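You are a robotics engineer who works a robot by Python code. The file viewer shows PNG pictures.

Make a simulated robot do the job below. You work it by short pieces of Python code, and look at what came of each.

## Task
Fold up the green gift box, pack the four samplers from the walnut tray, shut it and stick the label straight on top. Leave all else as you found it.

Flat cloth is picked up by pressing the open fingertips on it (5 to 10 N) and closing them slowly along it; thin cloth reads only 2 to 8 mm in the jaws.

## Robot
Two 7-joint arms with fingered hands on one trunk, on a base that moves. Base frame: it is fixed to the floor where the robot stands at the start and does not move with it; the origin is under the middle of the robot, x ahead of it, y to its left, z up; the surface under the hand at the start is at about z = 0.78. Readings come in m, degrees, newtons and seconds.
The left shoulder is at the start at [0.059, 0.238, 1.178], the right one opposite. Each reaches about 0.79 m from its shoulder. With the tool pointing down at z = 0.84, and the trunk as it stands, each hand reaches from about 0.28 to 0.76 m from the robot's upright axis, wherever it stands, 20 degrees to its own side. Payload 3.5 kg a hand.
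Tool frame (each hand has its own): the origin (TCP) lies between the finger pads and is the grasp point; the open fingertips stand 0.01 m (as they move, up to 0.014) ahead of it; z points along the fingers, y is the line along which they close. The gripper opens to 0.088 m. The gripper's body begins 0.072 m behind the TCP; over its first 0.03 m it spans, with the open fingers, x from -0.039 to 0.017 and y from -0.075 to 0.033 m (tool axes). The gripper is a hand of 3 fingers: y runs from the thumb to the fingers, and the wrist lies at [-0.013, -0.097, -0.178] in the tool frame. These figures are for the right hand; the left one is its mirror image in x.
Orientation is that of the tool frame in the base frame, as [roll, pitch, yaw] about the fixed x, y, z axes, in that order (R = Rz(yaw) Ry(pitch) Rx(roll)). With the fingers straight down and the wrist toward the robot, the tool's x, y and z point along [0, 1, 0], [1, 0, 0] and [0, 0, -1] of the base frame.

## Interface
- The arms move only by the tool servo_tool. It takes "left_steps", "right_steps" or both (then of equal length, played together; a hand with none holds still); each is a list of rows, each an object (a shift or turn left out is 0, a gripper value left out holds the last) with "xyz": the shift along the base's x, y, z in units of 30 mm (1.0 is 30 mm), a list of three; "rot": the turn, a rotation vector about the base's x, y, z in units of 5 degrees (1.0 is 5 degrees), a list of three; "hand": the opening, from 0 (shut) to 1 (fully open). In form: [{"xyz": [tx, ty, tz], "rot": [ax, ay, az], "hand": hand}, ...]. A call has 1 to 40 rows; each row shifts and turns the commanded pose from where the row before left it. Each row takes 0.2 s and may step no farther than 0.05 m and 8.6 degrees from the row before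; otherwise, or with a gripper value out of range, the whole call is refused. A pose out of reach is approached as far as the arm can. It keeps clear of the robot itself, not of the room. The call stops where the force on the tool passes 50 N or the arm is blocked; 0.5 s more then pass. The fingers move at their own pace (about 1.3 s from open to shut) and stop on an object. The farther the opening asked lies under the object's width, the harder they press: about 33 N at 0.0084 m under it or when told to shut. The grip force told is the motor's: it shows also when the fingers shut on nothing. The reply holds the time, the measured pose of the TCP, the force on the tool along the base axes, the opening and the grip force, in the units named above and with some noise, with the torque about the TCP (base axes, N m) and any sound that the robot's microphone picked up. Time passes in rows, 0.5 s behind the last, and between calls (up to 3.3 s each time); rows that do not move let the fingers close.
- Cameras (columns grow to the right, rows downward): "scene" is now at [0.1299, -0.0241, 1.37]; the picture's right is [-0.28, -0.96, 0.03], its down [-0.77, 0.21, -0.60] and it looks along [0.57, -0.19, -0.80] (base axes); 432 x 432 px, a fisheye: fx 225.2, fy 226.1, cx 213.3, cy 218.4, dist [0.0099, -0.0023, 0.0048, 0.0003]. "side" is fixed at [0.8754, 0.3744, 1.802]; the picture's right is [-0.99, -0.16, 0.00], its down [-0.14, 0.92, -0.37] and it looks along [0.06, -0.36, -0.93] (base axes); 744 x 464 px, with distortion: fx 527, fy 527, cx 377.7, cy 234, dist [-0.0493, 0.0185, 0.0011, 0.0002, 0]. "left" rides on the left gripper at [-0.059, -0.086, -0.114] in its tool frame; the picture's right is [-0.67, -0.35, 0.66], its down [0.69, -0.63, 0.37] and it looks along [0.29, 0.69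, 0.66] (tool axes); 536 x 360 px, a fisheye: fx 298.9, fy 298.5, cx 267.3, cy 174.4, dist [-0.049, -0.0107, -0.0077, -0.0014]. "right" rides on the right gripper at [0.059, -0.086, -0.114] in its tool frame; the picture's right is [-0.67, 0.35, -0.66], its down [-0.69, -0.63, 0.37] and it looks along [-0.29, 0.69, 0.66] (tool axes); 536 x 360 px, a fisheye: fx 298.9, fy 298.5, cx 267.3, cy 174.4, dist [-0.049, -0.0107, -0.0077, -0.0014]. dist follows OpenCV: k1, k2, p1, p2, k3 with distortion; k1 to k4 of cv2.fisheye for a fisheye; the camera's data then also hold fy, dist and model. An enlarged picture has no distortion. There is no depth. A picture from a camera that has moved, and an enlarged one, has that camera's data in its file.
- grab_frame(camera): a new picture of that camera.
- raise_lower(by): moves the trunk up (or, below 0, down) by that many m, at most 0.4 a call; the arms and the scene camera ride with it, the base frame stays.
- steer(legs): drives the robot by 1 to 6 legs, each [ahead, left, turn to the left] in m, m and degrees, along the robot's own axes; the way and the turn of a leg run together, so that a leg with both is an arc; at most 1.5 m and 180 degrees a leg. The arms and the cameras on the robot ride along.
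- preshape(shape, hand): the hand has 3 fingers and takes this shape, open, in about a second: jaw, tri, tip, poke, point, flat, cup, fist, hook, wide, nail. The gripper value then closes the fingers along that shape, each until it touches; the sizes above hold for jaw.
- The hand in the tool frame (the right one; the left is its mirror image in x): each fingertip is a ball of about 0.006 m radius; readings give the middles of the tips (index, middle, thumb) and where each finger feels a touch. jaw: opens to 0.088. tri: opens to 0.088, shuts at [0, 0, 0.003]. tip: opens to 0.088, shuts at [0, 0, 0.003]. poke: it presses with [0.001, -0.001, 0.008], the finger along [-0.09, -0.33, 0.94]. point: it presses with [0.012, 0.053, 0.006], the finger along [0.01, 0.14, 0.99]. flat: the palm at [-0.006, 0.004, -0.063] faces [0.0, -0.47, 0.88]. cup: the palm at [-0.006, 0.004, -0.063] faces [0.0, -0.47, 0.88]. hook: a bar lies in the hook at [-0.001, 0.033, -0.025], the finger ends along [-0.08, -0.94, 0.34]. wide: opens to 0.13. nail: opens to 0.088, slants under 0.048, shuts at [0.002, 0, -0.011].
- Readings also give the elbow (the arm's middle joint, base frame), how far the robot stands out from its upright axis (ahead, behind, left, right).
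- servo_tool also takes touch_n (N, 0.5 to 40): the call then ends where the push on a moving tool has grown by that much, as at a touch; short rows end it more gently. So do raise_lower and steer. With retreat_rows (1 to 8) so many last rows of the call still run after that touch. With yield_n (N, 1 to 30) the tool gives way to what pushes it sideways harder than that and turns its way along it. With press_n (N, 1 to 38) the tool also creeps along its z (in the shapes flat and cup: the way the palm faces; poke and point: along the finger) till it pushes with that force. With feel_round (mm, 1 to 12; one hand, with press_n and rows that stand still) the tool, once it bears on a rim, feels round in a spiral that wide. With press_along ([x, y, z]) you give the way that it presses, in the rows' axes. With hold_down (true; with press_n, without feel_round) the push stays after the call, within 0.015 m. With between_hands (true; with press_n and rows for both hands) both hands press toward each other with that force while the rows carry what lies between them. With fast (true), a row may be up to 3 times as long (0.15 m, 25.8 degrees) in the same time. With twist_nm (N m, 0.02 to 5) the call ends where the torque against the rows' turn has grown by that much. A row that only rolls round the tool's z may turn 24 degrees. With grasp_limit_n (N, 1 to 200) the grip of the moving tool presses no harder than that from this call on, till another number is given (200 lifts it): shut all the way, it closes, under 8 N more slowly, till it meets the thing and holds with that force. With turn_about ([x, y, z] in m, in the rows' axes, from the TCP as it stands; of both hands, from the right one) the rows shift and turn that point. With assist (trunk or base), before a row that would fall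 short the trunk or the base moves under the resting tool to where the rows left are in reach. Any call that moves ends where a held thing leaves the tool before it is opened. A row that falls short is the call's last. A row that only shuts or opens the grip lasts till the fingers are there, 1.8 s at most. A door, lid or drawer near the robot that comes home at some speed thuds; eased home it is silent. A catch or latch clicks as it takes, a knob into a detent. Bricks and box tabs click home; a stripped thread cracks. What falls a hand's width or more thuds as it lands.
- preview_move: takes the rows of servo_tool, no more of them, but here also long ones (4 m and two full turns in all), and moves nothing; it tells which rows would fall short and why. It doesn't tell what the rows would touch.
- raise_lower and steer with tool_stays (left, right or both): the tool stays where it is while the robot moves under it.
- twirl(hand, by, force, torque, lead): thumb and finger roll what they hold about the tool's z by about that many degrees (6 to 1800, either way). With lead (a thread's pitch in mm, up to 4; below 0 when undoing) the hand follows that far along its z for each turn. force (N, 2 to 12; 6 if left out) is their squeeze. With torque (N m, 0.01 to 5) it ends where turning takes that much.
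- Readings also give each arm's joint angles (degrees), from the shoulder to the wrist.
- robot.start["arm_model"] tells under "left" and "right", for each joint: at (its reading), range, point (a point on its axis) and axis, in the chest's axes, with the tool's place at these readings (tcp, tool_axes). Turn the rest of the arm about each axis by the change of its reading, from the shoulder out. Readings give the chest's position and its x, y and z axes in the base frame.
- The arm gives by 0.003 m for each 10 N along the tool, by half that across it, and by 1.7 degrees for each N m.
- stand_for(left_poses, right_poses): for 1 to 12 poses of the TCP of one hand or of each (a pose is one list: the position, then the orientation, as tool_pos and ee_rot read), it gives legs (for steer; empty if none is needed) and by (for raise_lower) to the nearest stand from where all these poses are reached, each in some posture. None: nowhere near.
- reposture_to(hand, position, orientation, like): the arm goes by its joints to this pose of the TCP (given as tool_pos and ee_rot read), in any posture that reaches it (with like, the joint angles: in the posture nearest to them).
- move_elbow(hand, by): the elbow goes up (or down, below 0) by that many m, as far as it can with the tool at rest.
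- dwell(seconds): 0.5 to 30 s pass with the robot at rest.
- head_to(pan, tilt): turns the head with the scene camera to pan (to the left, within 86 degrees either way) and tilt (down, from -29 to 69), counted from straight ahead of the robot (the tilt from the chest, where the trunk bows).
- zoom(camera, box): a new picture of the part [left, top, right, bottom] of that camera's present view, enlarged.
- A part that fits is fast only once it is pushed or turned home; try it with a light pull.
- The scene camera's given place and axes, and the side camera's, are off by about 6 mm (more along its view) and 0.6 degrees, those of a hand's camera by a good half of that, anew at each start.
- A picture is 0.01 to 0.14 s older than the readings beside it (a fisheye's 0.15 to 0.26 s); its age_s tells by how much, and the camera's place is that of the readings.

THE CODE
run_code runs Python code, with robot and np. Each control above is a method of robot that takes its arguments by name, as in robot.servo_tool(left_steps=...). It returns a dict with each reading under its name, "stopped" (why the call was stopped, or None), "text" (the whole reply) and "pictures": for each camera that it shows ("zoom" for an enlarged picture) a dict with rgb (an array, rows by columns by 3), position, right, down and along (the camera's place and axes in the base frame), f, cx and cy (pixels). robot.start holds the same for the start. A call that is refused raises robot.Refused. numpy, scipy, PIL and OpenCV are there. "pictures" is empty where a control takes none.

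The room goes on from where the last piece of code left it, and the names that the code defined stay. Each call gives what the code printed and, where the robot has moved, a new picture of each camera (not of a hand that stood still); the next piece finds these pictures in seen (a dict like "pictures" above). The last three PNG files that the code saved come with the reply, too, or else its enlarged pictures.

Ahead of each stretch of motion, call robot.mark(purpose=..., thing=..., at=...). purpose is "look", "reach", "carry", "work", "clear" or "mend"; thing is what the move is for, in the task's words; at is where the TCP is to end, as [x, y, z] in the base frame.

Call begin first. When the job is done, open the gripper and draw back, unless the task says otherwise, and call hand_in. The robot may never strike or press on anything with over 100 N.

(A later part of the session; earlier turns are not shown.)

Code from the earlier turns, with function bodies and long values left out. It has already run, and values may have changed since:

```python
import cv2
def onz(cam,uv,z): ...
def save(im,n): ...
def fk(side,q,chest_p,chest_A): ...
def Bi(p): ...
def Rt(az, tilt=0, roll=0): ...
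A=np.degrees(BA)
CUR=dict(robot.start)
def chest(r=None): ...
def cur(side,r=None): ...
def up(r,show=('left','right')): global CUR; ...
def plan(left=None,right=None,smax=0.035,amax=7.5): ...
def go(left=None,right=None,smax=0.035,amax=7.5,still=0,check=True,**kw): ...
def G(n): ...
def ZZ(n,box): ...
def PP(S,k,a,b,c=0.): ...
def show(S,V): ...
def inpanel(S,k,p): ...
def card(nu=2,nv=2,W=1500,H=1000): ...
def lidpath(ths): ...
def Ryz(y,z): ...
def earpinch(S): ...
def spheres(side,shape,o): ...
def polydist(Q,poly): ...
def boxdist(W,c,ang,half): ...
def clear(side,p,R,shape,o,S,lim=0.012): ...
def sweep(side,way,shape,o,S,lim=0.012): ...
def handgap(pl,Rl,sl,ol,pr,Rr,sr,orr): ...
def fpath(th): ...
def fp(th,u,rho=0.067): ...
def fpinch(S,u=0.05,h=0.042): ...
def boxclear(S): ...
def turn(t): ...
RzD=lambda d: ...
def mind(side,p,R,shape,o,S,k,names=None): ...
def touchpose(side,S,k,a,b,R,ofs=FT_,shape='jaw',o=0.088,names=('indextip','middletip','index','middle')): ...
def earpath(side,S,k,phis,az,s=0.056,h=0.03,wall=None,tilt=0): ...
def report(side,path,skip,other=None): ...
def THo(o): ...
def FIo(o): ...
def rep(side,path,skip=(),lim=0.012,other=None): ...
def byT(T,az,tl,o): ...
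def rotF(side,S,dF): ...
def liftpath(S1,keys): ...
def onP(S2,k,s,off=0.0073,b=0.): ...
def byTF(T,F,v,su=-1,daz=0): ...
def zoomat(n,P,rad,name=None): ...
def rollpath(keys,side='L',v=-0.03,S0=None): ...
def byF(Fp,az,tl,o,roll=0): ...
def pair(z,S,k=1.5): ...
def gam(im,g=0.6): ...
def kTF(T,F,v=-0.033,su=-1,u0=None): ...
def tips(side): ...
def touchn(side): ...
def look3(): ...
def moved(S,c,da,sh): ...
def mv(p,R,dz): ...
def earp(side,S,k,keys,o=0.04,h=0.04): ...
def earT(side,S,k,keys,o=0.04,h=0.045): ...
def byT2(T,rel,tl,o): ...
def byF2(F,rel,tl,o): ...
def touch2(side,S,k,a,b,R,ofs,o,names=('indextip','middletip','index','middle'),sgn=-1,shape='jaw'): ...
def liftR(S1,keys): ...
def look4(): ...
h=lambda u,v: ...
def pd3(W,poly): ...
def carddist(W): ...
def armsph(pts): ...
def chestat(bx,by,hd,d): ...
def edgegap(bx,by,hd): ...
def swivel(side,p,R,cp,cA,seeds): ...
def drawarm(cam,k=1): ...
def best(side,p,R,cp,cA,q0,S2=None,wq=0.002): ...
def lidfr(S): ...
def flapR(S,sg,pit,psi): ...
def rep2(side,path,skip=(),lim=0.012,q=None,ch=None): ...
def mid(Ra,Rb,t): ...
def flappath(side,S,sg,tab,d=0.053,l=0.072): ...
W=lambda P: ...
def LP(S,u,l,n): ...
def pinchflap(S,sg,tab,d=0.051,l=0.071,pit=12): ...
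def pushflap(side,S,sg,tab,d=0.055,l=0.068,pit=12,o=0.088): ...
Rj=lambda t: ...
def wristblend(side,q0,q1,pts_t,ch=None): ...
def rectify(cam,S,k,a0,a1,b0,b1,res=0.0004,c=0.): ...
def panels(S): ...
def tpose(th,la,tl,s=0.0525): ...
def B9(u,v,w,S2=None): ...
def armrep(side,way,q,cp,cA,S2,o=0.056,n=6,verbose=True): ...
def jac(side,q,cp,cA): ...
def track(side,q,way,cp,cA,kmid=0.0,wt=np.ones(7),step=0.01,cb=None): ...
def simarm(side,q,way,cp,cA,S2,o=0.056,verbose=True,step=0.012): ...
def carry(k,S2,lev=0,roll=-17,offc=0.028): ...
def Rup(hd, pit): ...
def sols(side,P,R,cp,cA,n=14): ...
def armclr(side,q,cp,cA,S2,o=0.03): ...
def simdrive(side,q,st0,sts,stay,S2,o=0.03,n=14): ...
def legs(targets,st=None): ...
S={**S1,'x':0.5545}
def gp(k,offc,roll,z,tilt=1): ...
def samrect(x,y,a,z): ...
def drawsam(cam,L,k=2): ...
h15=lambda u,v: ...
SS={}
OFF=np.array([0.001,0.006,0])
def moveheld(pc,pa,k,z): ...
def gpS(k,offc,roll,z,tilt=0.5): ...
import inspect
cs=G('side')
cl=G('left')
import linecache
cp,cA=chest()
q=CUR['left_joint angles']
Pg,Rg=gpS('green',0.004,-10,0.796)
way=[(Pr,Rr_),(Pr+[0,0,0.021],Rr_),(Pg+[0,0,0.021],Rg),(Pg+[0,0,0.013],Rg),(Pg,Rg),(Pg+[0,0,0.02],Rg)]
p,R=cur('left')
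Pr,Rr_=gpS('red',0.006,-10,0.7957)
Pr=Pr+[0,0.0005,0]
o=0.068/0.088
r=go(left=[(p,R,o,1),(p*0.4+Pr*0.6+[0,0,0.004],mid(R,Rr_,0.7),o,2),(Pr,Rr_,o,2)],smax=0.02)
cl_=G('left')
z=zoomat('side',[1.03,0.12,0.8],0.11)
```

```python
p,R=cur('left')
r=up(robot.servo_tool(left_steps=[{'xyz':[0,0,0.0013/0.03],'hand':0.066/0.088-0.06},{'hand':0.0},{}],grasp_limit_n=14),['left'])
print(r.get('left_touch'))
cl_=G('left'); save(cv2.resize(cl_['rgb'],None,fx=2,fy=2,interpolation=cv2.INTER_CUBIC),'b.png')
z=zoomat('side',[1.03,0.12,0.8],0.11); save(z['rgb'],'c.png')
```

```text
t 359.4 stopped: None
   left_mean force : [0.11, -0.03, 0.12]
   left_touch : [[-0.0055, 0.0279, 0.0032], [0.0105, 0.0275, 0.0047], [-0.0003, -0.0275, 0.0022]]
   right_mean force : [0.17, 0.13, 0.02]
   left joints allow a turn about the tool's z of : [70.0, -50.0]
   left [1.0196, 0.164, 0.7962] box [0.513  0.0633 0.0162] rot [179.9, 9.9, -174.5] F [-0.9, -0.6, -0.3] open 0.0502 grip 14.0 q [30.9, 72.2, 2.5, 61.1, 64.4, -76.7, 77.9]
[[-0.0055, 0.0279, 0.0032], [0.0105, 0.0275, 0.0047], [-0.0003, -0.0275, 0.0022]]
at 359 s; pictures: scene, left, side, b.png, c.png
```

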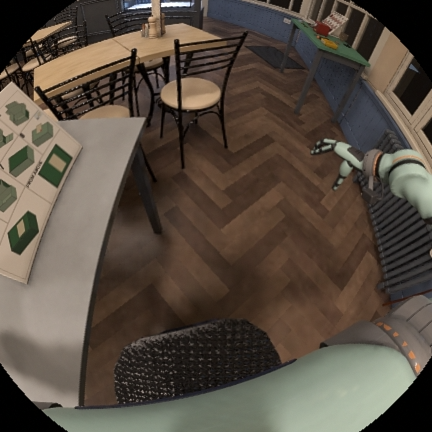

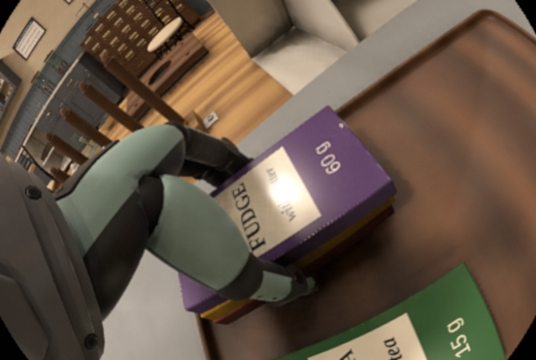

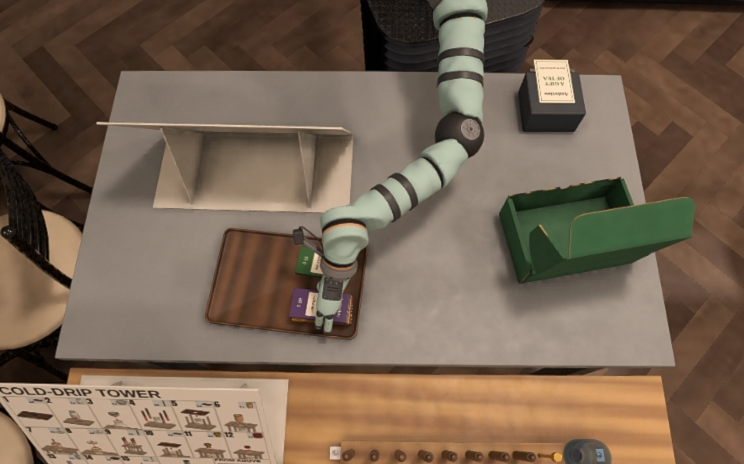

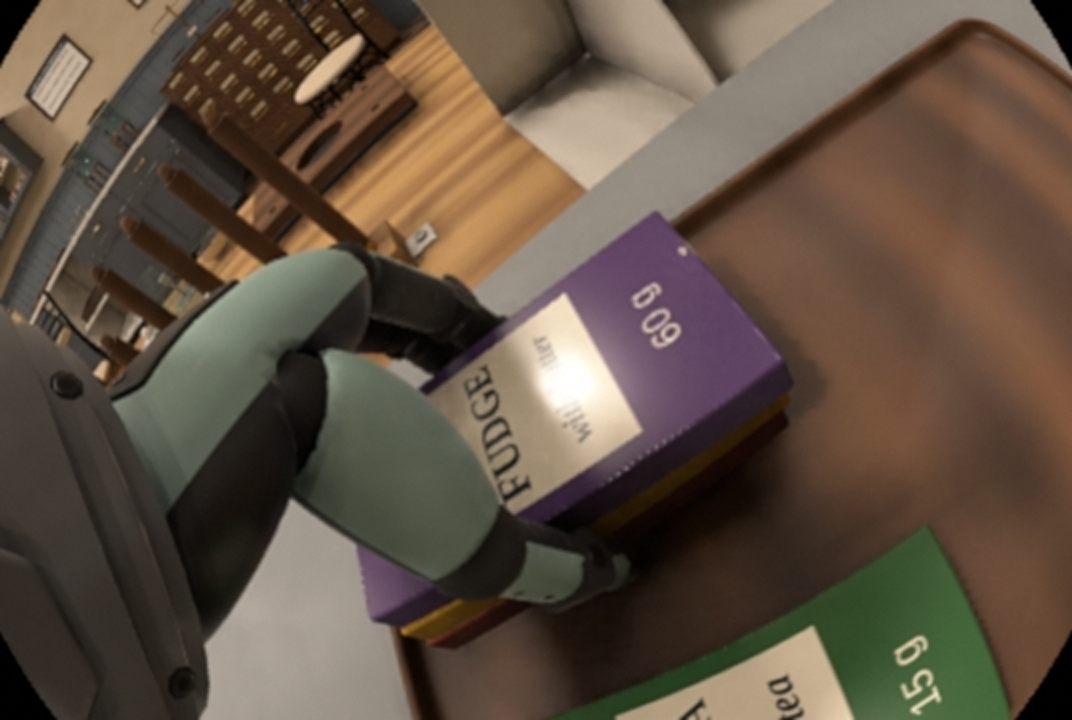

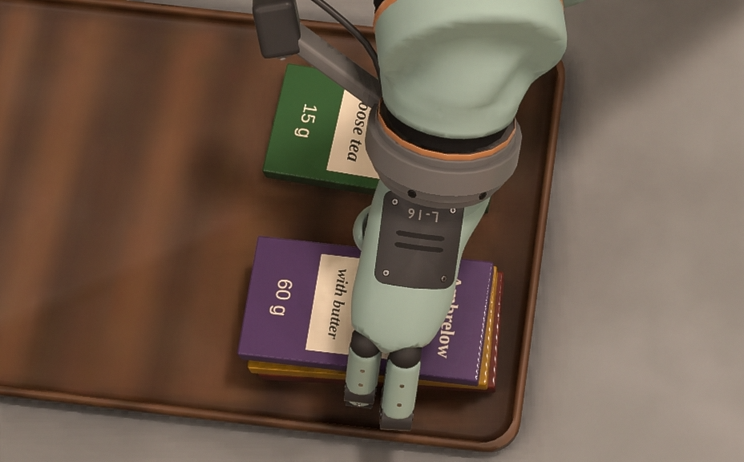

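```python
p,R=cur('left')
Q_=RzD(-5.2)
Pg=SS['green'][0]+OFF-RzD(SS['green'][1])@np.array([0.0065,0,0]); Pg[2]=0.809; Rg=Q_@R
robot.mark(purpose='carry',thing='stack of three samplers onto the green one',at=[float(v) for v in Pg])
r=go(left=[(p+[0,0,0.012],R,0.0,2),(p+[0.001,-0.012,0.022],R,0.0,1),(Pg+[0,0.012,0.011],Rg,0.0,3),(Pg+[0,0,0.006],Rg,0.0,2)],smax=0.025)
print(r.get('left_touch'))
cl_=G('left'); save(cv2.resize(cl_['rgb'],None,fx=2,fy=2,interpolation=cv2.INTER_CUBIC),'b.png')
z=zoomat('side',[1.03,0.09,0.8],0.11); save(z['rgb'],'c.png')
```

```text
t 361.4 stopped: None
   left_touch : [[-0.0051, 0.0276, 0.0032], [0.0099, 0.0275, 0.0028], [0.0, -0.0265, 0.0018]]
   left joints allow a turn about the tool's z of : [120.0, -60.0]
   left [1.0262, 0.0749, 0.8125] box [ 0.4905 -0.0232  0.0325] rot [179.8, 10.0, -179.4] F [-0.6, -0.5, -1.2] open 0.05 grip 13.8 q [10.7, 76.0, 12.5, 90.1, 70.3, -86.0, 94.6]
[[-0.0051, 0.0276, 0.0032], [0.0099, 0.0275, 0.0028], [0.0, -0.0265, 0.0018]]
at 361 s; pictures: scene, left, side, b.png, c.png
```

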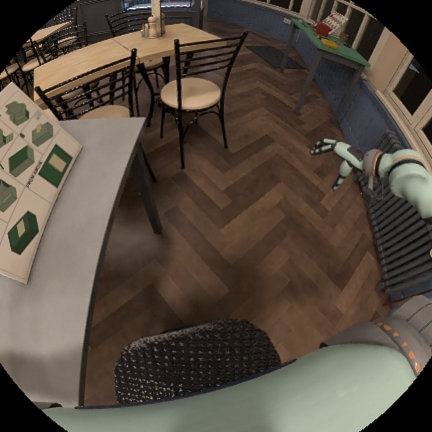

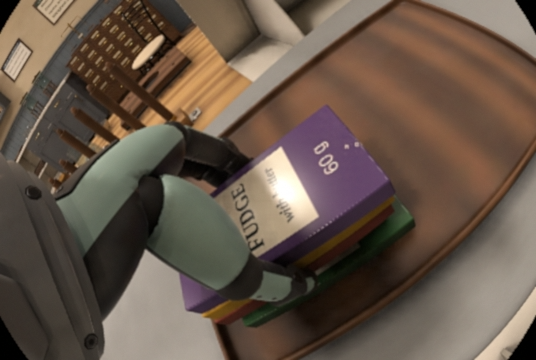

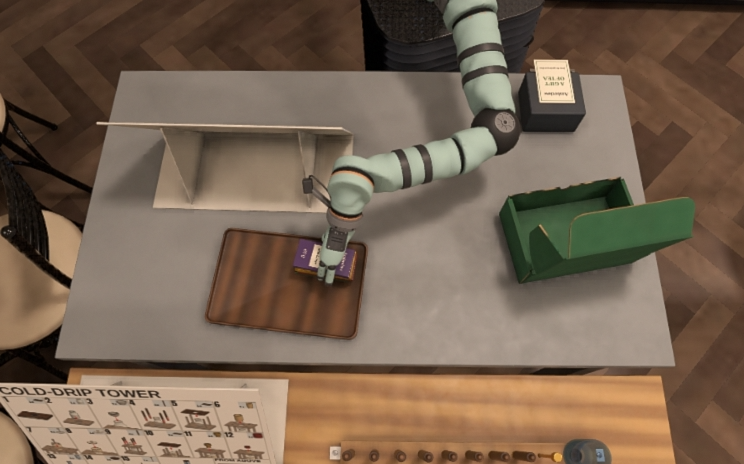

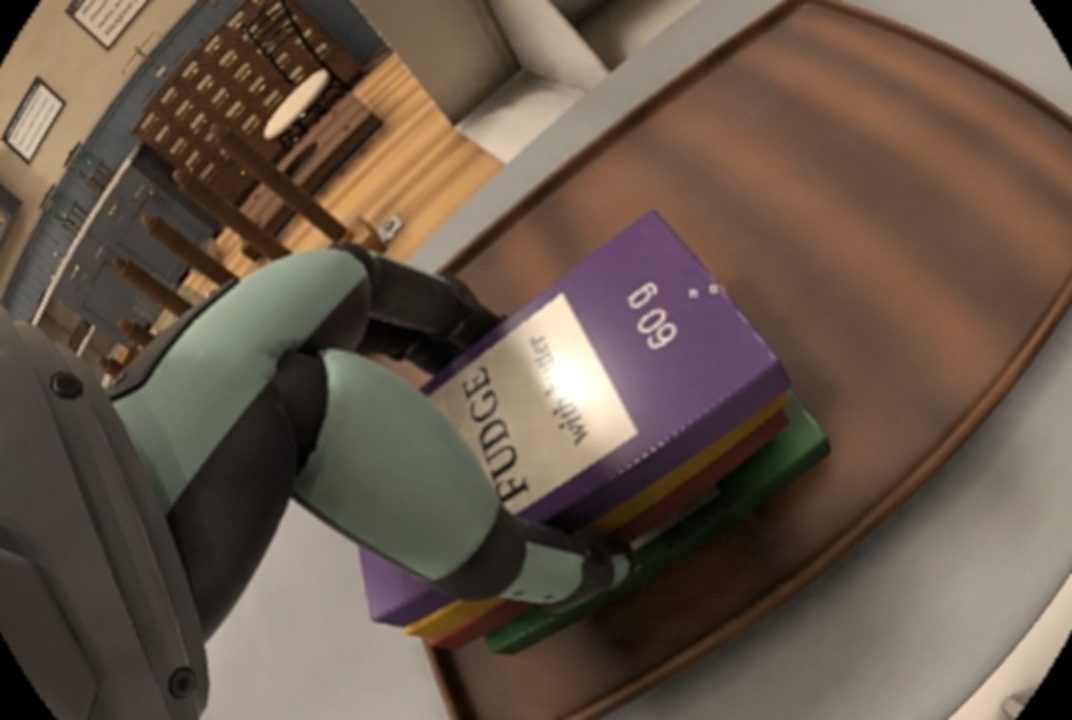

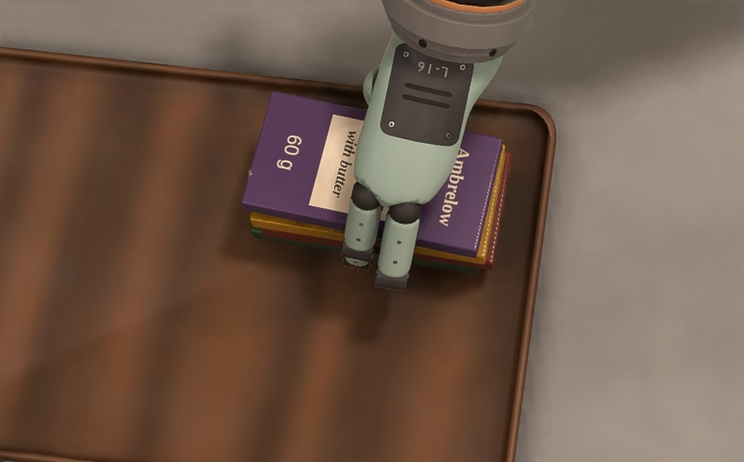

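```python
zz=ZZ('left',[180,150,440,340]); save(gam(zz['rgb'],0.7) if gam.__code__.co_argcount>1 else gam(zz['rgb']),'a.png'); print(zz['rgb'].shape)
p,R=cur('left'); print(p)
```

```text
(536, 536, 3)
[1.0262 0.0749 0.8125]
at 361 s; pictures: a.png
```

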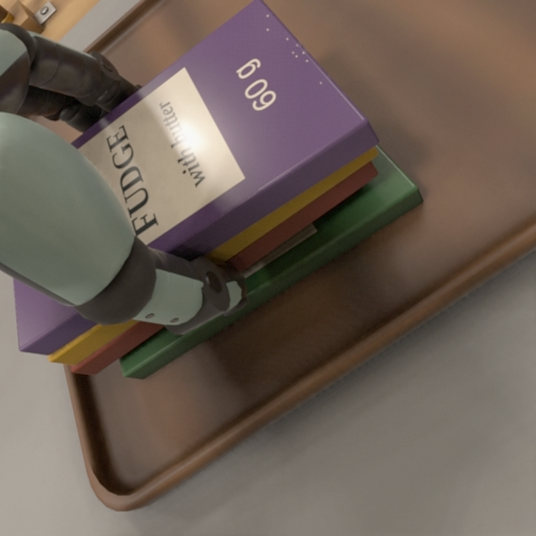

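```python
for nm,uv,z_ in [('g top far',(417,188),0.7965),('g bot far',(423,201),0.784),('g top near',(123,375),0.7965),('g bot near',(142,378),0.784),
                 ('r bot far',(378,174),p[2]-0.0122),('r bot near',(90,375),p[2]-0.0122),('r top near',(71,371),p[2]+0.0003),('y bot near',(73,365),p[2]+0.0003),('y top near',(49,359),p[2]+0.0128),('p top near',(20,349),p[2]+0.0253),('p top far',(368,124),p[2]+0.0253),('p bot far',(379,143),p[2]+0.0128),('y bot far',(378,156),p[2]+0.0003)]:
    print(nm,onz(zz,uv,z_).round(4))
print(SS['green'][0]+OFF)
```

```text
g top far [1.0886 0.0442 0.7965]
g bot far [1.089  0.0447 0.784 ]
g top near [0.9808 0.0467 0.7965]
g bot near [0.9799 0.0472 0.784 ]
r bot far [1.0829 0.0522 0.8003]
r bot near [0.9712 0.0512 0.8003]
r top near [0.9737 0.0501 0.8128]
y bot near [0.9748 0.0514 0.8128]
y top near [0.9766 0.0509 0.8253]
p top near [0.9779 0.0515 0.8378]
p top far [1.0848 0.0461 0.8378]
p bot far [1.0855 0.0472 0.8253]
y bot far [1.0848 0.0506 0.8128]
[1.03501723 0.07597888 0.797     ]
at 361 s; pictures: none, as the robot has not moved
```

```python
p,R=cur('left'); R2=RzD(-1.3)@R
r=go(left=[(p+[0.005,-0.005,-0.001],R2,0.0,2),(p+[0.005,-0.005,-0.0052],R2,0.0,2)],smax=0.02,touch_n=1.6)
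print(r.get('left_touch'))
zz=ZZ('left',[180,150,440,340]); save(gam(zz['rgb'],0.7),'a.png')
z=zoomat('side',[1.03,0.09,0.8],0.11); save(z['rgb'],'c.png')
```

```text
t 362.5 stopped: None
   left_touch : [[-0.0051, 0.0293, 0.0031], [0.0088, 0.0283, 0.0021], [-0.0008, -0.0266, 0.0016]]
   left joints allow a turn about the tool's z of : [120.0, -60.0]
   left [1.0334, 0.07, 0.8082] box [ 0.4957 -0.0301  0.0282] rot [-180.0, 9.7, 179.3] F [0.3, 0.2, -1.8] open 0.0488 grip 13.8 q [11.2, 75.5, 11.6, 90.6, 69.9, -85.4, 94.0]
[[-0.0051, 0.0293, 0.0031], [0.0088, 0.0283, 0.0021], [-0.0008, -0.0266, 0.0016]]
at 363 s; pictures: scene, left, side, a.png, c.png
```

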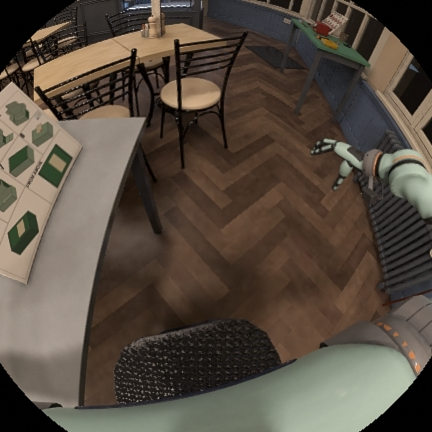

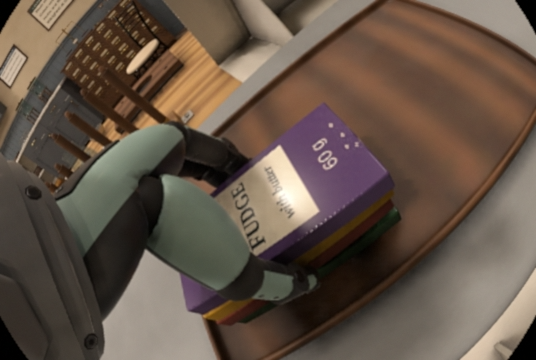

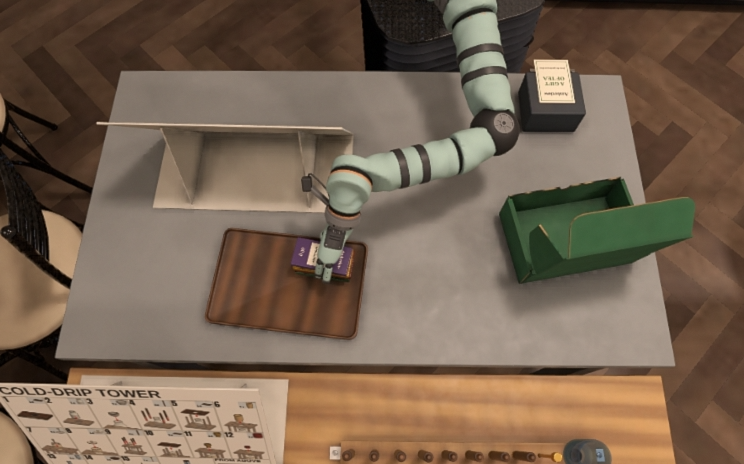

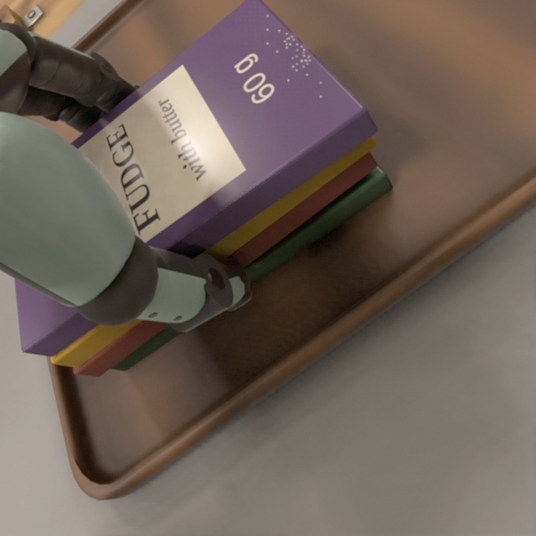

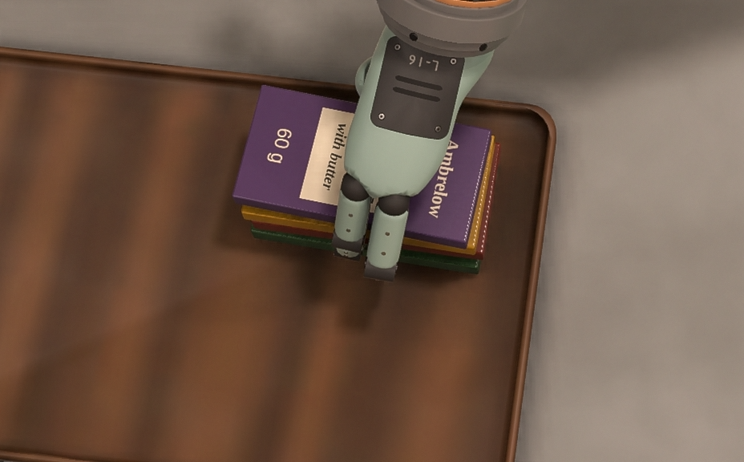

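```python
r=up(robot.servo_tool(left_steps=[{'xyz':[0,0,-0.0015/0.03]},{'xyz':[0,0,-0.0012/0.03]},{'xyz':[0,0,-0.001/0.03]}],touch_n=1.5),['left'])
zz=ZZ('left',[180,150,440,340]); save(gam(zz['rgb'],0.7),'a.png')
```

```text
t 363.9 stopped: stopped in row 3 (left hand): the force on the tool changed by as much as was asked; the commanded pose now lies on the row's line, as far along as the tool got
   left_touch : [[-0.0045, 0.0284, 0.0029], [0.0101, 0.0282, 0.0024], [0.0, -0.0266, 0.0021]]
   left joints allow a turn about the tool's z of : [120.0, -60.0]
   stopped in row 3 (left hand) : the force on the tool changed by as much as was asked; the commanded pose now lies on the row's line, as far along as the tool got
   left [1.0323, 0.0705, 0.8068] box [ 0.4948 -0.0293  0.0268] rot [-180.0, 9.7, 179.3] F [-0.1, -1.4, 0.4] open 0.0491 grip 14.0 q [11.3, 75.3, 11.4, 90.3, 69.6, -85.1, 93.6]
at 364 s; pictures: scene, side, a.png
```

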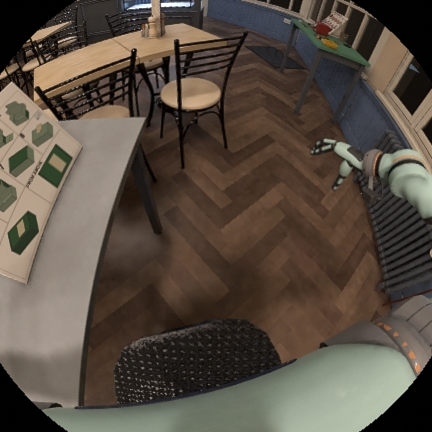

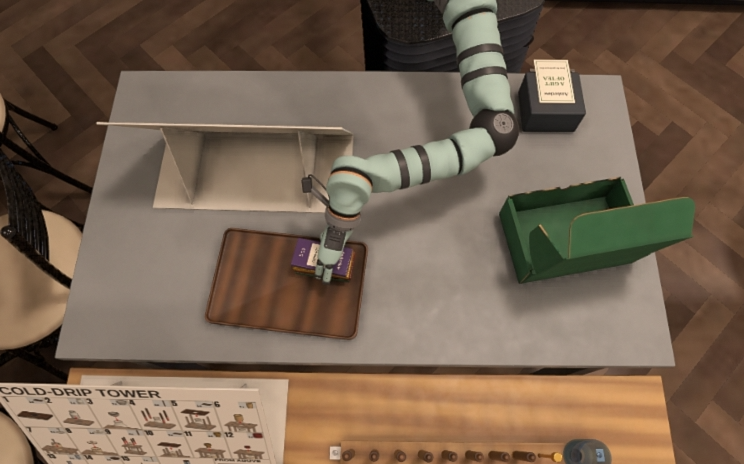

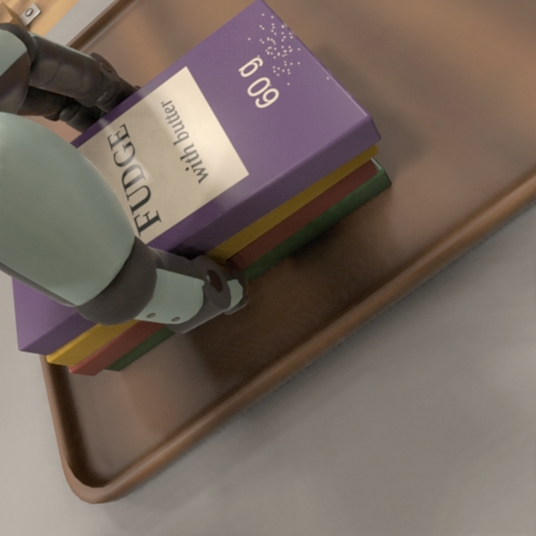

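```python
cp,cA=chest(); q=CUR['left_joint angles']; p,R=cur('left')
for roll,tilt in[(-6,2),(-4,1.5),(-7,2)]:
    Pg=np.array([1.0335,0.0725,0.7942]); Rg=Rt(89.0,tilt,roll); print(roll,tilt)
    way=[(Pg,Rg),(Pg+[0,0,0.02],Rg),(np.array([0.98,0.06,0.83]),Rg),(np.array([0.87,-0.02,0.9]),Rt(97,tilt,roll))]
    _=simarm('left',q,way,cp,cA,S)
print(CUR['right_tool_pos'],CUR['right_ee_rot'],CUR['right_elbow'],CUR['stands out'])
```

```text
-6 2
   [1.034 0.072 0.794] [ 15.  74.   6.  89.  65. -86.  95.] elb [ 0.76 -0.18  0.95] card/box/disp/tab [0.042 0.086 0.122 0.121] e 0.0
   [1.034 0.072 0.814] [ 15.  76.   8.  90.  68. -89.  95.] elb [ 0.75 -0.18  0.96] card/box/disp/tab [0.033 0.089 0.128 0.126] e 0.0
   [0.98 0.06 0.83] [ -3.  77.  24.  97.  72. -88.  94.] elb [ 0.7  -0.19  0.98] card/box/disp/tab [0.032 0.092 0.111 0.136] e 0.0
   [ 0.87 -0.02  0.9 ] [ -30.   66.   60.  121.   86. -110.  105.] elb [ 0.62 -0.26  0.98] card/box/disp/tab [0.033 0.094 0.081 0.147] e 0.0
-4 1.5
   [1.034 0.072 0.794] [ 17.  75.   4.  88.  66. -89.  95.] elb [ 0.76 -0.18  0.96] card/box/disp/tab [0.041 0.087 0.123 0.123] e 0.0
   [1.034 0.072 0.814] [ 17.  77.   6.  89.  69. -91.  95.] elb [ 0.76 -0.17  0.97] card/box/disp/tab [0.033 0.091 0.132 0.129] e 0.0
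   [0.98 0.06 0.83] [ -2.  79.  22.  97.  73. -90.  94.] elb [ 0.71 -0.19  0.98] card/box/disp/tab [0.03  0.094 0.116 0.139] e 0.0
   [ 0.87 -0.02  0.9 ] [ -30.   67.   60.  121.   88. -113.  106.] elb [ 0.62 -0.26  0.98] card/box/disp/tab [0.031 0.098 0.084 0.151] e 0.0
-7 2
   [1.034 0.072 0.794] [ 14.  74.   7.  89.  65. -85.  95.] elb [ 0.75 -0.18  0.95] card/box/disp/tab [0.042 0.085 0.122 0.12 ] e 0.0
   [1.034 0.072 0.814] [ 14.  76.   8.  90.  68. -88.  95.] elb [ 0.75 -0.18  0.96] card/box/disp/tab [0.034 0.088 0.126 0.125] e 0.0
   [0.98 0.06 0.83] [ -4.  77.  25.  98.  72. -87.  93.] elb [ 0.7  -0.2   0.98] card/box/disp/tab [0.033 0.091 0.109 0.135] e 0.0
   [ 0.87 -0.02  0.9 ] [ -31.   65.   61.  121.   86. -109.  104.] elb [ 0.61 -0.26  0.98] card/box/disp/tab [0.034 0.093 0.079 0.145] e 0.0
[1.4429, -0.8533, 0.8801] [165.1, -0.3, 129.4] [1.1538, -1.1702, 1.0223] [0.535, 0.264, 0.683, 0.603]
at 364 s; pictures: none, as the robot has not moved
```

```python
for uv,z_ in [((300,385),0.784),((310,392),0.792),((380,325),0.784),((391,186),0.784),((120,371),0.784),((377,163),0.7955),((108,368),0.7955)]:
    print(uv,onz(zz,uv,z_).round(4))
```

```text
(300, 385) [1.0327 0.0145 0.784 ]
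(310, 392) [1.0362 0.0104 0.792 ]
(380, 325) [1.0601 0.0159 0.784 ]
(391, 186) [1.0875 0.0446 0.784 ]
(120, 371) [0.9795 0.0467 0.784 ]
(377, 163) [1.0879 0.0476 0.7955]
(108, 368) [0.9828 0.0448 0.7955]
at 364 s; pictures: none, as the robot has not moved
```

```python
p,R=cur('left')
Pg=np.array([1.0355,0.0725,0.7946]); Rg=Rt(89.0,2,-6)
robot.mark(purpose='reach',thing='green sampler (under the stack)',at=[float(v) for v in Pg])
o=0.066/0.088
r=go(left=[(p,R,o,1),(p*0.4+Pg*0.6+[0,0,0.002],mid(R,Rg,0.8),o,1),(Pg,Rg,o,2)],smax=0.02)
zz=ZZ('left',[180,150,440,340]); save(gam(zz['rgb'],0.7),'a.png')
```

```text
t 365.8 stopped: None
   left joints allow a turn about the tool's z of : [120.0, -100.0]
   left [1.0349, 0.0719, 0.796] box [ 0.4977 -0.0288  0.016 ] rot [177.9, 6.3, 178.9] F [-0.7, -0.4, 0.3] open 0.0676 grip 0.1 q [14.1, 74.7, 7.1, 89.9, 65.8, -86.4, 95.0]
at 366 s; pictures: scene, left, side, a.png
```

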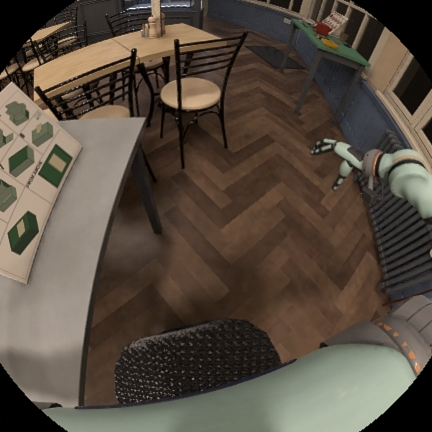

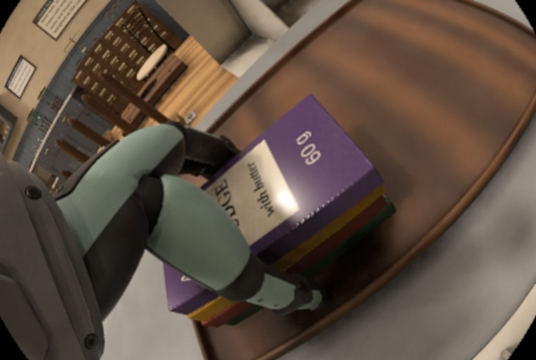

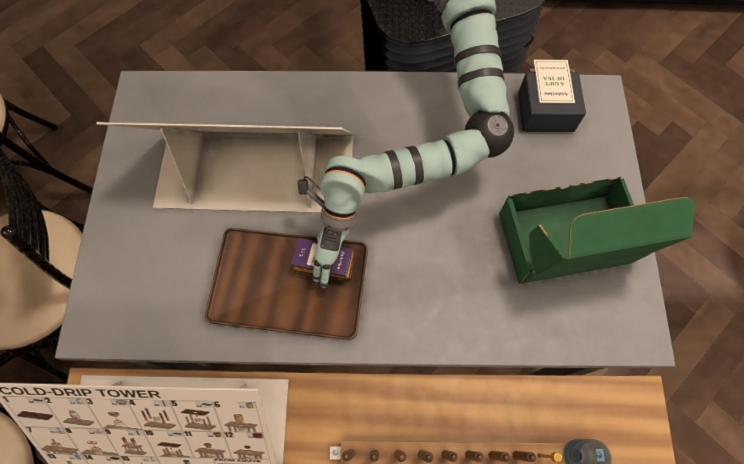

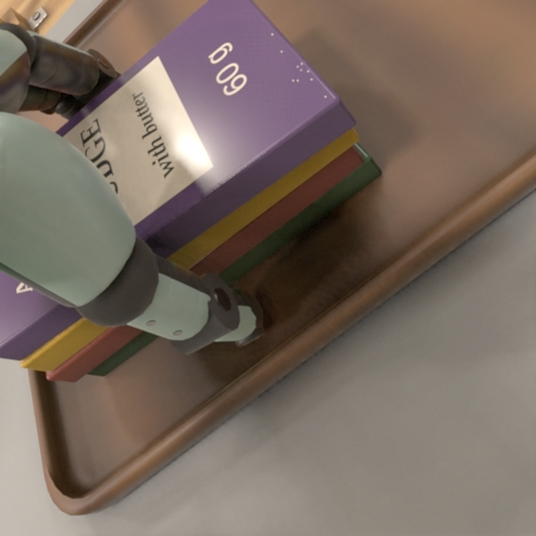

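```python
r=up(robot.servo_tool(left_steps=[{'xyz':[0,0.001/0.03,-0.0014/0.03],'hand':0.066/0.088-0.06},{'hand':0.0},{}],grasp_limit_n=16),['left'])
zz=ZZ('left',[180,150,440,340]); save(gam(zz['rgb'],0.7),'a.png')
```

```text
t 367.4 stopped: None
   left_mean force : [0.14, -1.88, 3.59]
   left_touch : [[-0.0046, 0.0253, 0.0024], [0.0089, 0.0249, 0.0027], [0.0008, -0.032, 0.004]]
   right_mean force : [-0.09, 0.06, -0.19]
   left joints allow a turn about the tool's z of : [120.0, -70.0]
   left [1.0342, 0.0727, 0.7958] box [ 0.4973 -0.0279  0.0158] rot [178.0, 6.4, 179.1] F [0.7, -1.6, 2.8] open 0.0494 grip 15.9 q [14.3, 74.6, 6.8, 89.6, 65.5, -86.2, 94.8]
at 367 s; pictures: scene, left, side, a.png
```

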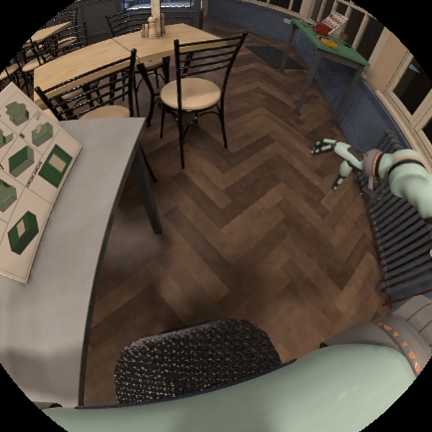

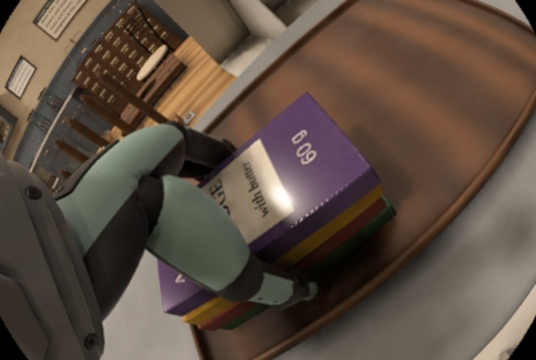

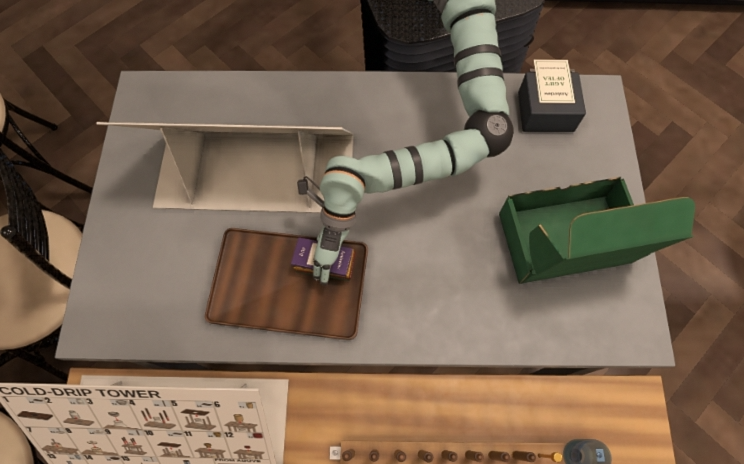

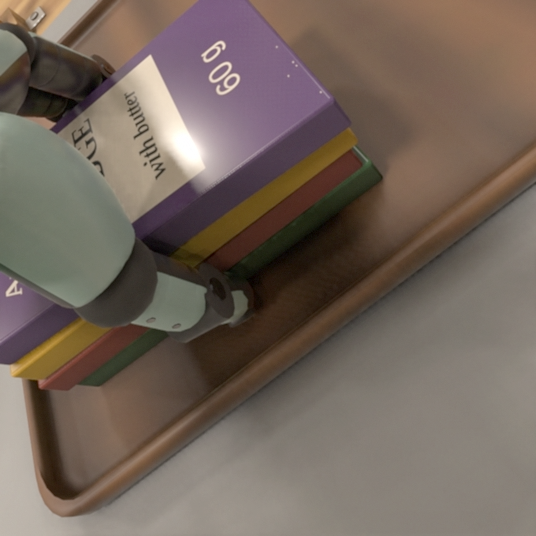

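```python
p,R=cur('left')
robot.mark(purpose='carry',thing='the four samplers to the box',at=[0.555,-0.06,0.80])
r=go(left=[(p+[0,0,0.008],R,0.0,2),(p+[-0.004,0,0.02],R,0.0,1)],smax=0.025)
zz=ZZ('left',[180,150,440,340]); save(gam(zz['rgb'],0.7),'a.png')
z=zoomat('side',[1.03,0.09,0.8],0.11); save(z['rgb'],'c.png')
```

```text
t 368.4 stopped: None
   left_touch : [[-0.0058, 0.0254, 0.0023], [0.0084, 0.0253, 0.0028], [0.0003, -0.0299, 0.0027]]
   left joints allow a turn about the tool's z of : [120.0, -60.0]
   left [1.0306, 0.0728, 0.8132] box [ 0.494  -0.0266  0.0332] rot [177.7, 6.4, 178.9] F [-0.1, 0.6, -0.9] open 0.0491 grip 15.6 q [12.8, 76.5, 9.2, 91.0, 68.0, -87.8, 95.2]
at 368 s; pictures: scene, left, side, a.png, c.png
```

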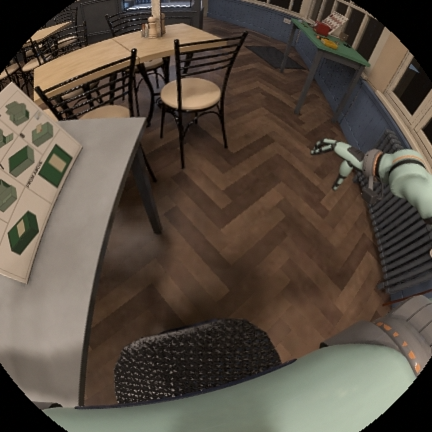

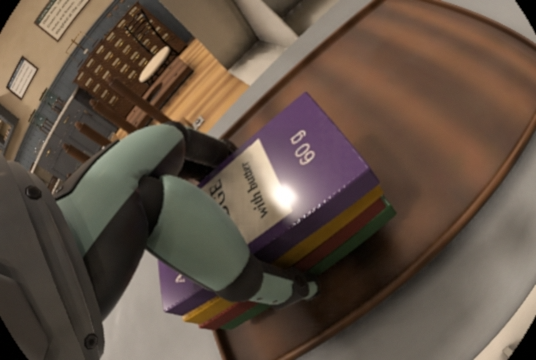

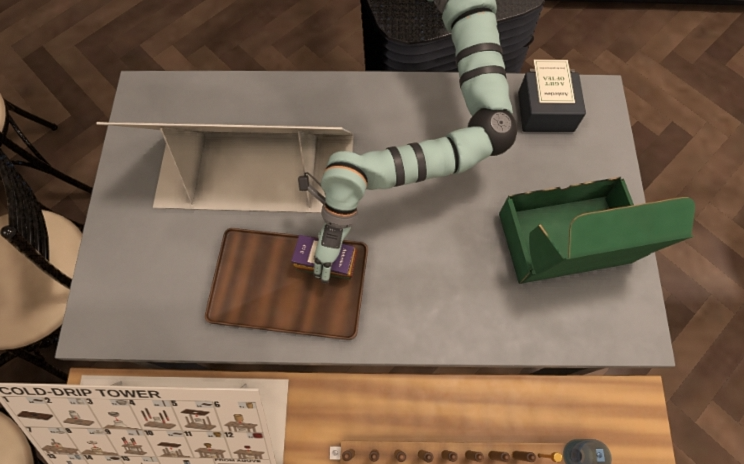

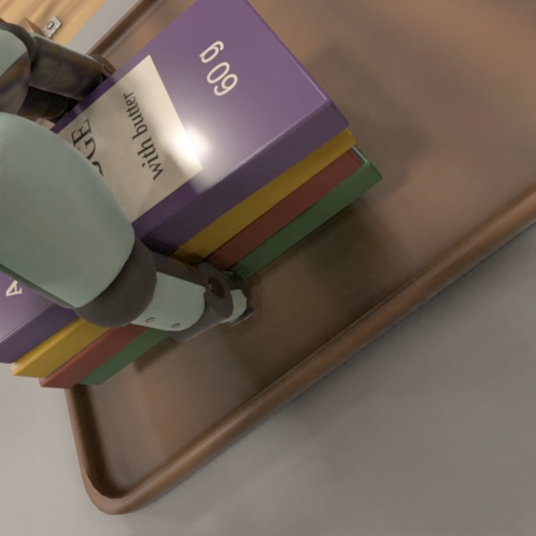

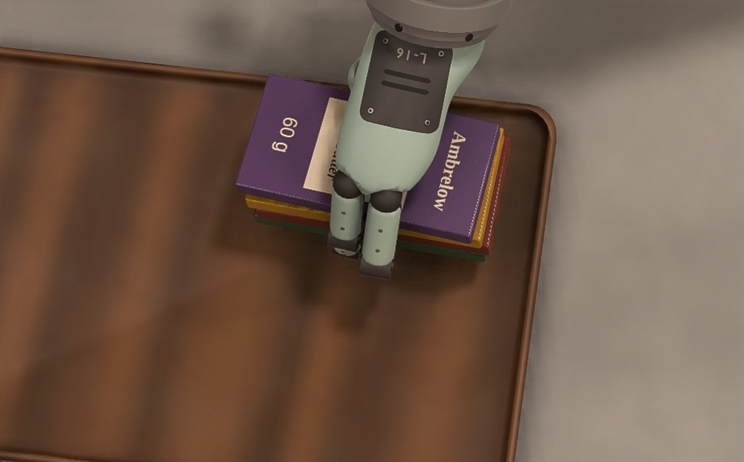

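```python
for k,(M,poly) in panels(S).items(): print(k,np.round(poly,4).tolist() if k in('lid','tuck','dR','F','B','oR','iR','sR') else '')
```

```text
base 
F [[-0.1176, 0.0], [0.1176, 0.0], [0.1176, -0.0768], [-0.1176, -0.0768]]
eFL 
eFR 
B [[-0.1176, 0.0], [0.1176, 0.0], [0.1176, 0.0785], [-0.1176, 0.0785]]
eBL 
eBR 
lid [[-0.1103, 0.0], [0.1103, 0.0], [0.1103, 0.151], [-0.1103, 0.151]]
tuck [[-0.105, 0.0], [0.105, 0.0], [0.105, 0.05], [0.099, 0.064], [0.085, 0.072], [-0.085, 0.072], [-0.099, 0.064], [-0.105, 0.05]]
dL 
oL 
sL 
iL 
dR [[0.0, 0.001], [0.017, 0.006], [0.033, 0.018], [0.052, 0.04], [0.069, 0.063], [0.069, 0.116], [0.0, 0.142]]
oR [[0.0, -0.0775], [0.081, -0.0775], [0.081, 0.0775], [0.0, 0.0775]]
sR [[0.0, -0.074], [0.0065, -0.074], [0.0065, 0.074], [0.0, 0.074]]
iR [[0.0, -0.074], [0.077, -0.0706], [0.077, 0.0706], [0.0, 0.074]]
at 368 s; pictures: none, as the robot has not moved
```

```python
def Sphi(S,phi,beta,dR=90,**k): return {**S,'lid':180-S['B']-phi,'tuck':beta,'dR':dR,**k}
S2=Sphi(S,32,103)
for nm,pt in[('hinge',PP(S2,'lid',0,0)),('crease',PP(S2,'lid',0,0.151)),('tip',PP(S2,'tuck',0,0.072)),('tip+c',PP(S2,'tuck',0,0.072,0.01)),('Ftop',PP(S2,'F',0,-0.0768)),('lid+c',PP(S2,'lid',0,0.151,0.01)),('dR',PP(S2,'dR',0.055,0.09)),('dR+c',PP(S2,'dR',0.055,0.09,0.01)),('iRtop',PP(S2,'iR',0,0)),('oRtop',PP(S2,'oR',0.081,0))]: print(nm,Bi(pt).round(4))
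print(Bi(PP(S,'lid',0,0.151)),Bi(PP(S,'tuck',0,0.072)),A)
def tipcontact(side,R,S2,k,a,b,o=0.0):
    # TCP so that the foremost tip ball touches the outer face of panel k at (a,b)
    M=panels(S2)[k][0]; n=-M[:3,2]; C=PP(S2,k,a,b,-0.00125)
    T=np.array([[0.005,0.006+o/2,0.003],[-0.009,0.006+o/2,0.003],[0,-0.007-o/2,0.003]])*([-1,1,1] if side=='left' else 1)
    W_=T@R.T; d=W_@n; w=np.exp(-(d-d.min())/0.001); c=(W_*w[:,None]).sum(0)/w.sum(); c=c-n*(c@n-d.min())
    return C+n*0.0062-c
def mincl(side,P,R,S2,o=0.0,skip=('tip',)):
    N,Q,r=spheres(side,'jaw',o); W_=P+Q@R.T; m=np.array([not n.endswith('tip') for n in N]); 
    m&=np.linalg.norm(Q,axis=1)>0.03
    d=np.min([polydist((W_-M[:3,3])@M[:3,:3],poly) for k,(M,poly) in panels(S2).items() if k in('lid','tuck','dL','dR','F','B','oL','oR')],0)-r-0.0012
    i=np.where(m)[0][d[m].argmin()]; return d[i],N[i]
def allsph(side,q,cp,cA,o=0.0):
    p,R,pts=fk(side,q,cp,cA); Pp,rr=armsph(pts); N,Q,s=spheres(side,'jaw',o); return np.vstack([Pp,p+Q@R.T]),np.r_[rr,s]
def armgap(ql,qr,cp,cA,ol=0.,orr=0.):
    P,r=allsph('left',ql,cp,cA,ol); Q,s=allsph('right',qr,cp,cA,orr); return (np.linalg.norm(P[:,None]-Q[None],axis=2)-r[:,None]-s[None]).min()
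print(Rt(90,0,20)[:,2],Rt(90,20,0)[:,2])
for az in(20,40,60,80):
  for tilt in(0,15,30,45):
    print(az,tilt,[ (roll,round(mincl('left',tipcontact('left',Rt(A+az,tilt,roll),S2,'tuck',0,0.05),Rt(A+az,tilt,roll),S2)[0]*1000)) for roll in(-15,0,15,30,45)])
```

```text
hinge [0.     0.0849 0.079 ]
crease [-0.     -0.0432  0.159 ]
tip [-0.     -0.0666  0.0909]
tip+c [ 0.     -0.0572  0.0877]
Ftop [-0.     -0.0815  0.0775]
lid+c [-0.     -0.0485  0.1505]
dR [ 0.1103 -0.0206  0.08  ]
dR+c [ 0.1003 -0.0206  0.08  ]
iRtop [ 0.1123 -0.      0.0818]
oRtop [ 0.1188 -0.      0.0818]
[-6.93889390e-18  1.03846092e-01  2.28802041e-01] [-4.51028104e-17  5.21989651e-02  2.78967510e-01] 18.83017877193575
[-3.42020143e-01  7.59437276e-17 -9.39692621e-01] [ 7.59437276e-17  3.42020143e-01 -9.39692621e-01]
20 0 [(-15, -8), (0, -2), (15, 4), (30, 9), (45, 13)]
20 15 [(-15, -5), (0, 3), (15, 10), (30, 15), (45, 20)]
20 30 [(-15, -2), (0, 6), (15, 14), (30, 21), (45, 25)]
20 45 [(-15, 1), (0, 10), (15, 18), (30, 19), (45, 18)]
40 0 [(-15, -10), (0, -9), (15, -4), (30, 0), (45, 3)]
40 15 [(-15, -8), (0, -2), (15, 4), (30, 8), (45, 11)]
40 30 [(-15, -3), (0, 4), (15, 11), (30, 16), (45, 19)]
40 45 [(-15, 3), (0, 10), (15, 17), (30, 22), (45, 25)]
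60 0 [(-15, -10), (0, -8), (15, -10), (30, -8), (45, -7)]
60 15 [(-15, -10), (0, -5), (15, -2), (30, 1), (45, 2)]
60 30 [(-15, -2), (0, 3), (15, 7), (30, 10), (45, 11)]
60 45 [(-15, 6), (0, 11), (15, 15), (30, 18), (45, 19)]
80 0 [(-15, -9), (0, -10), (15, -9), (30, -9), (45, -9)]
80 15 [(-15, -9), (0, -7), (15, -6), (30, -6), (45, -7)]
80 30 [(-15, 0), (0, 2), (15, 3), (30, 3), (45, 3)]
80 45 [(-15, 9), (0, 11), (15, 12), (30, 12), (45, 12)]
at 368 s; pictures: none, as the robot has not moved
```

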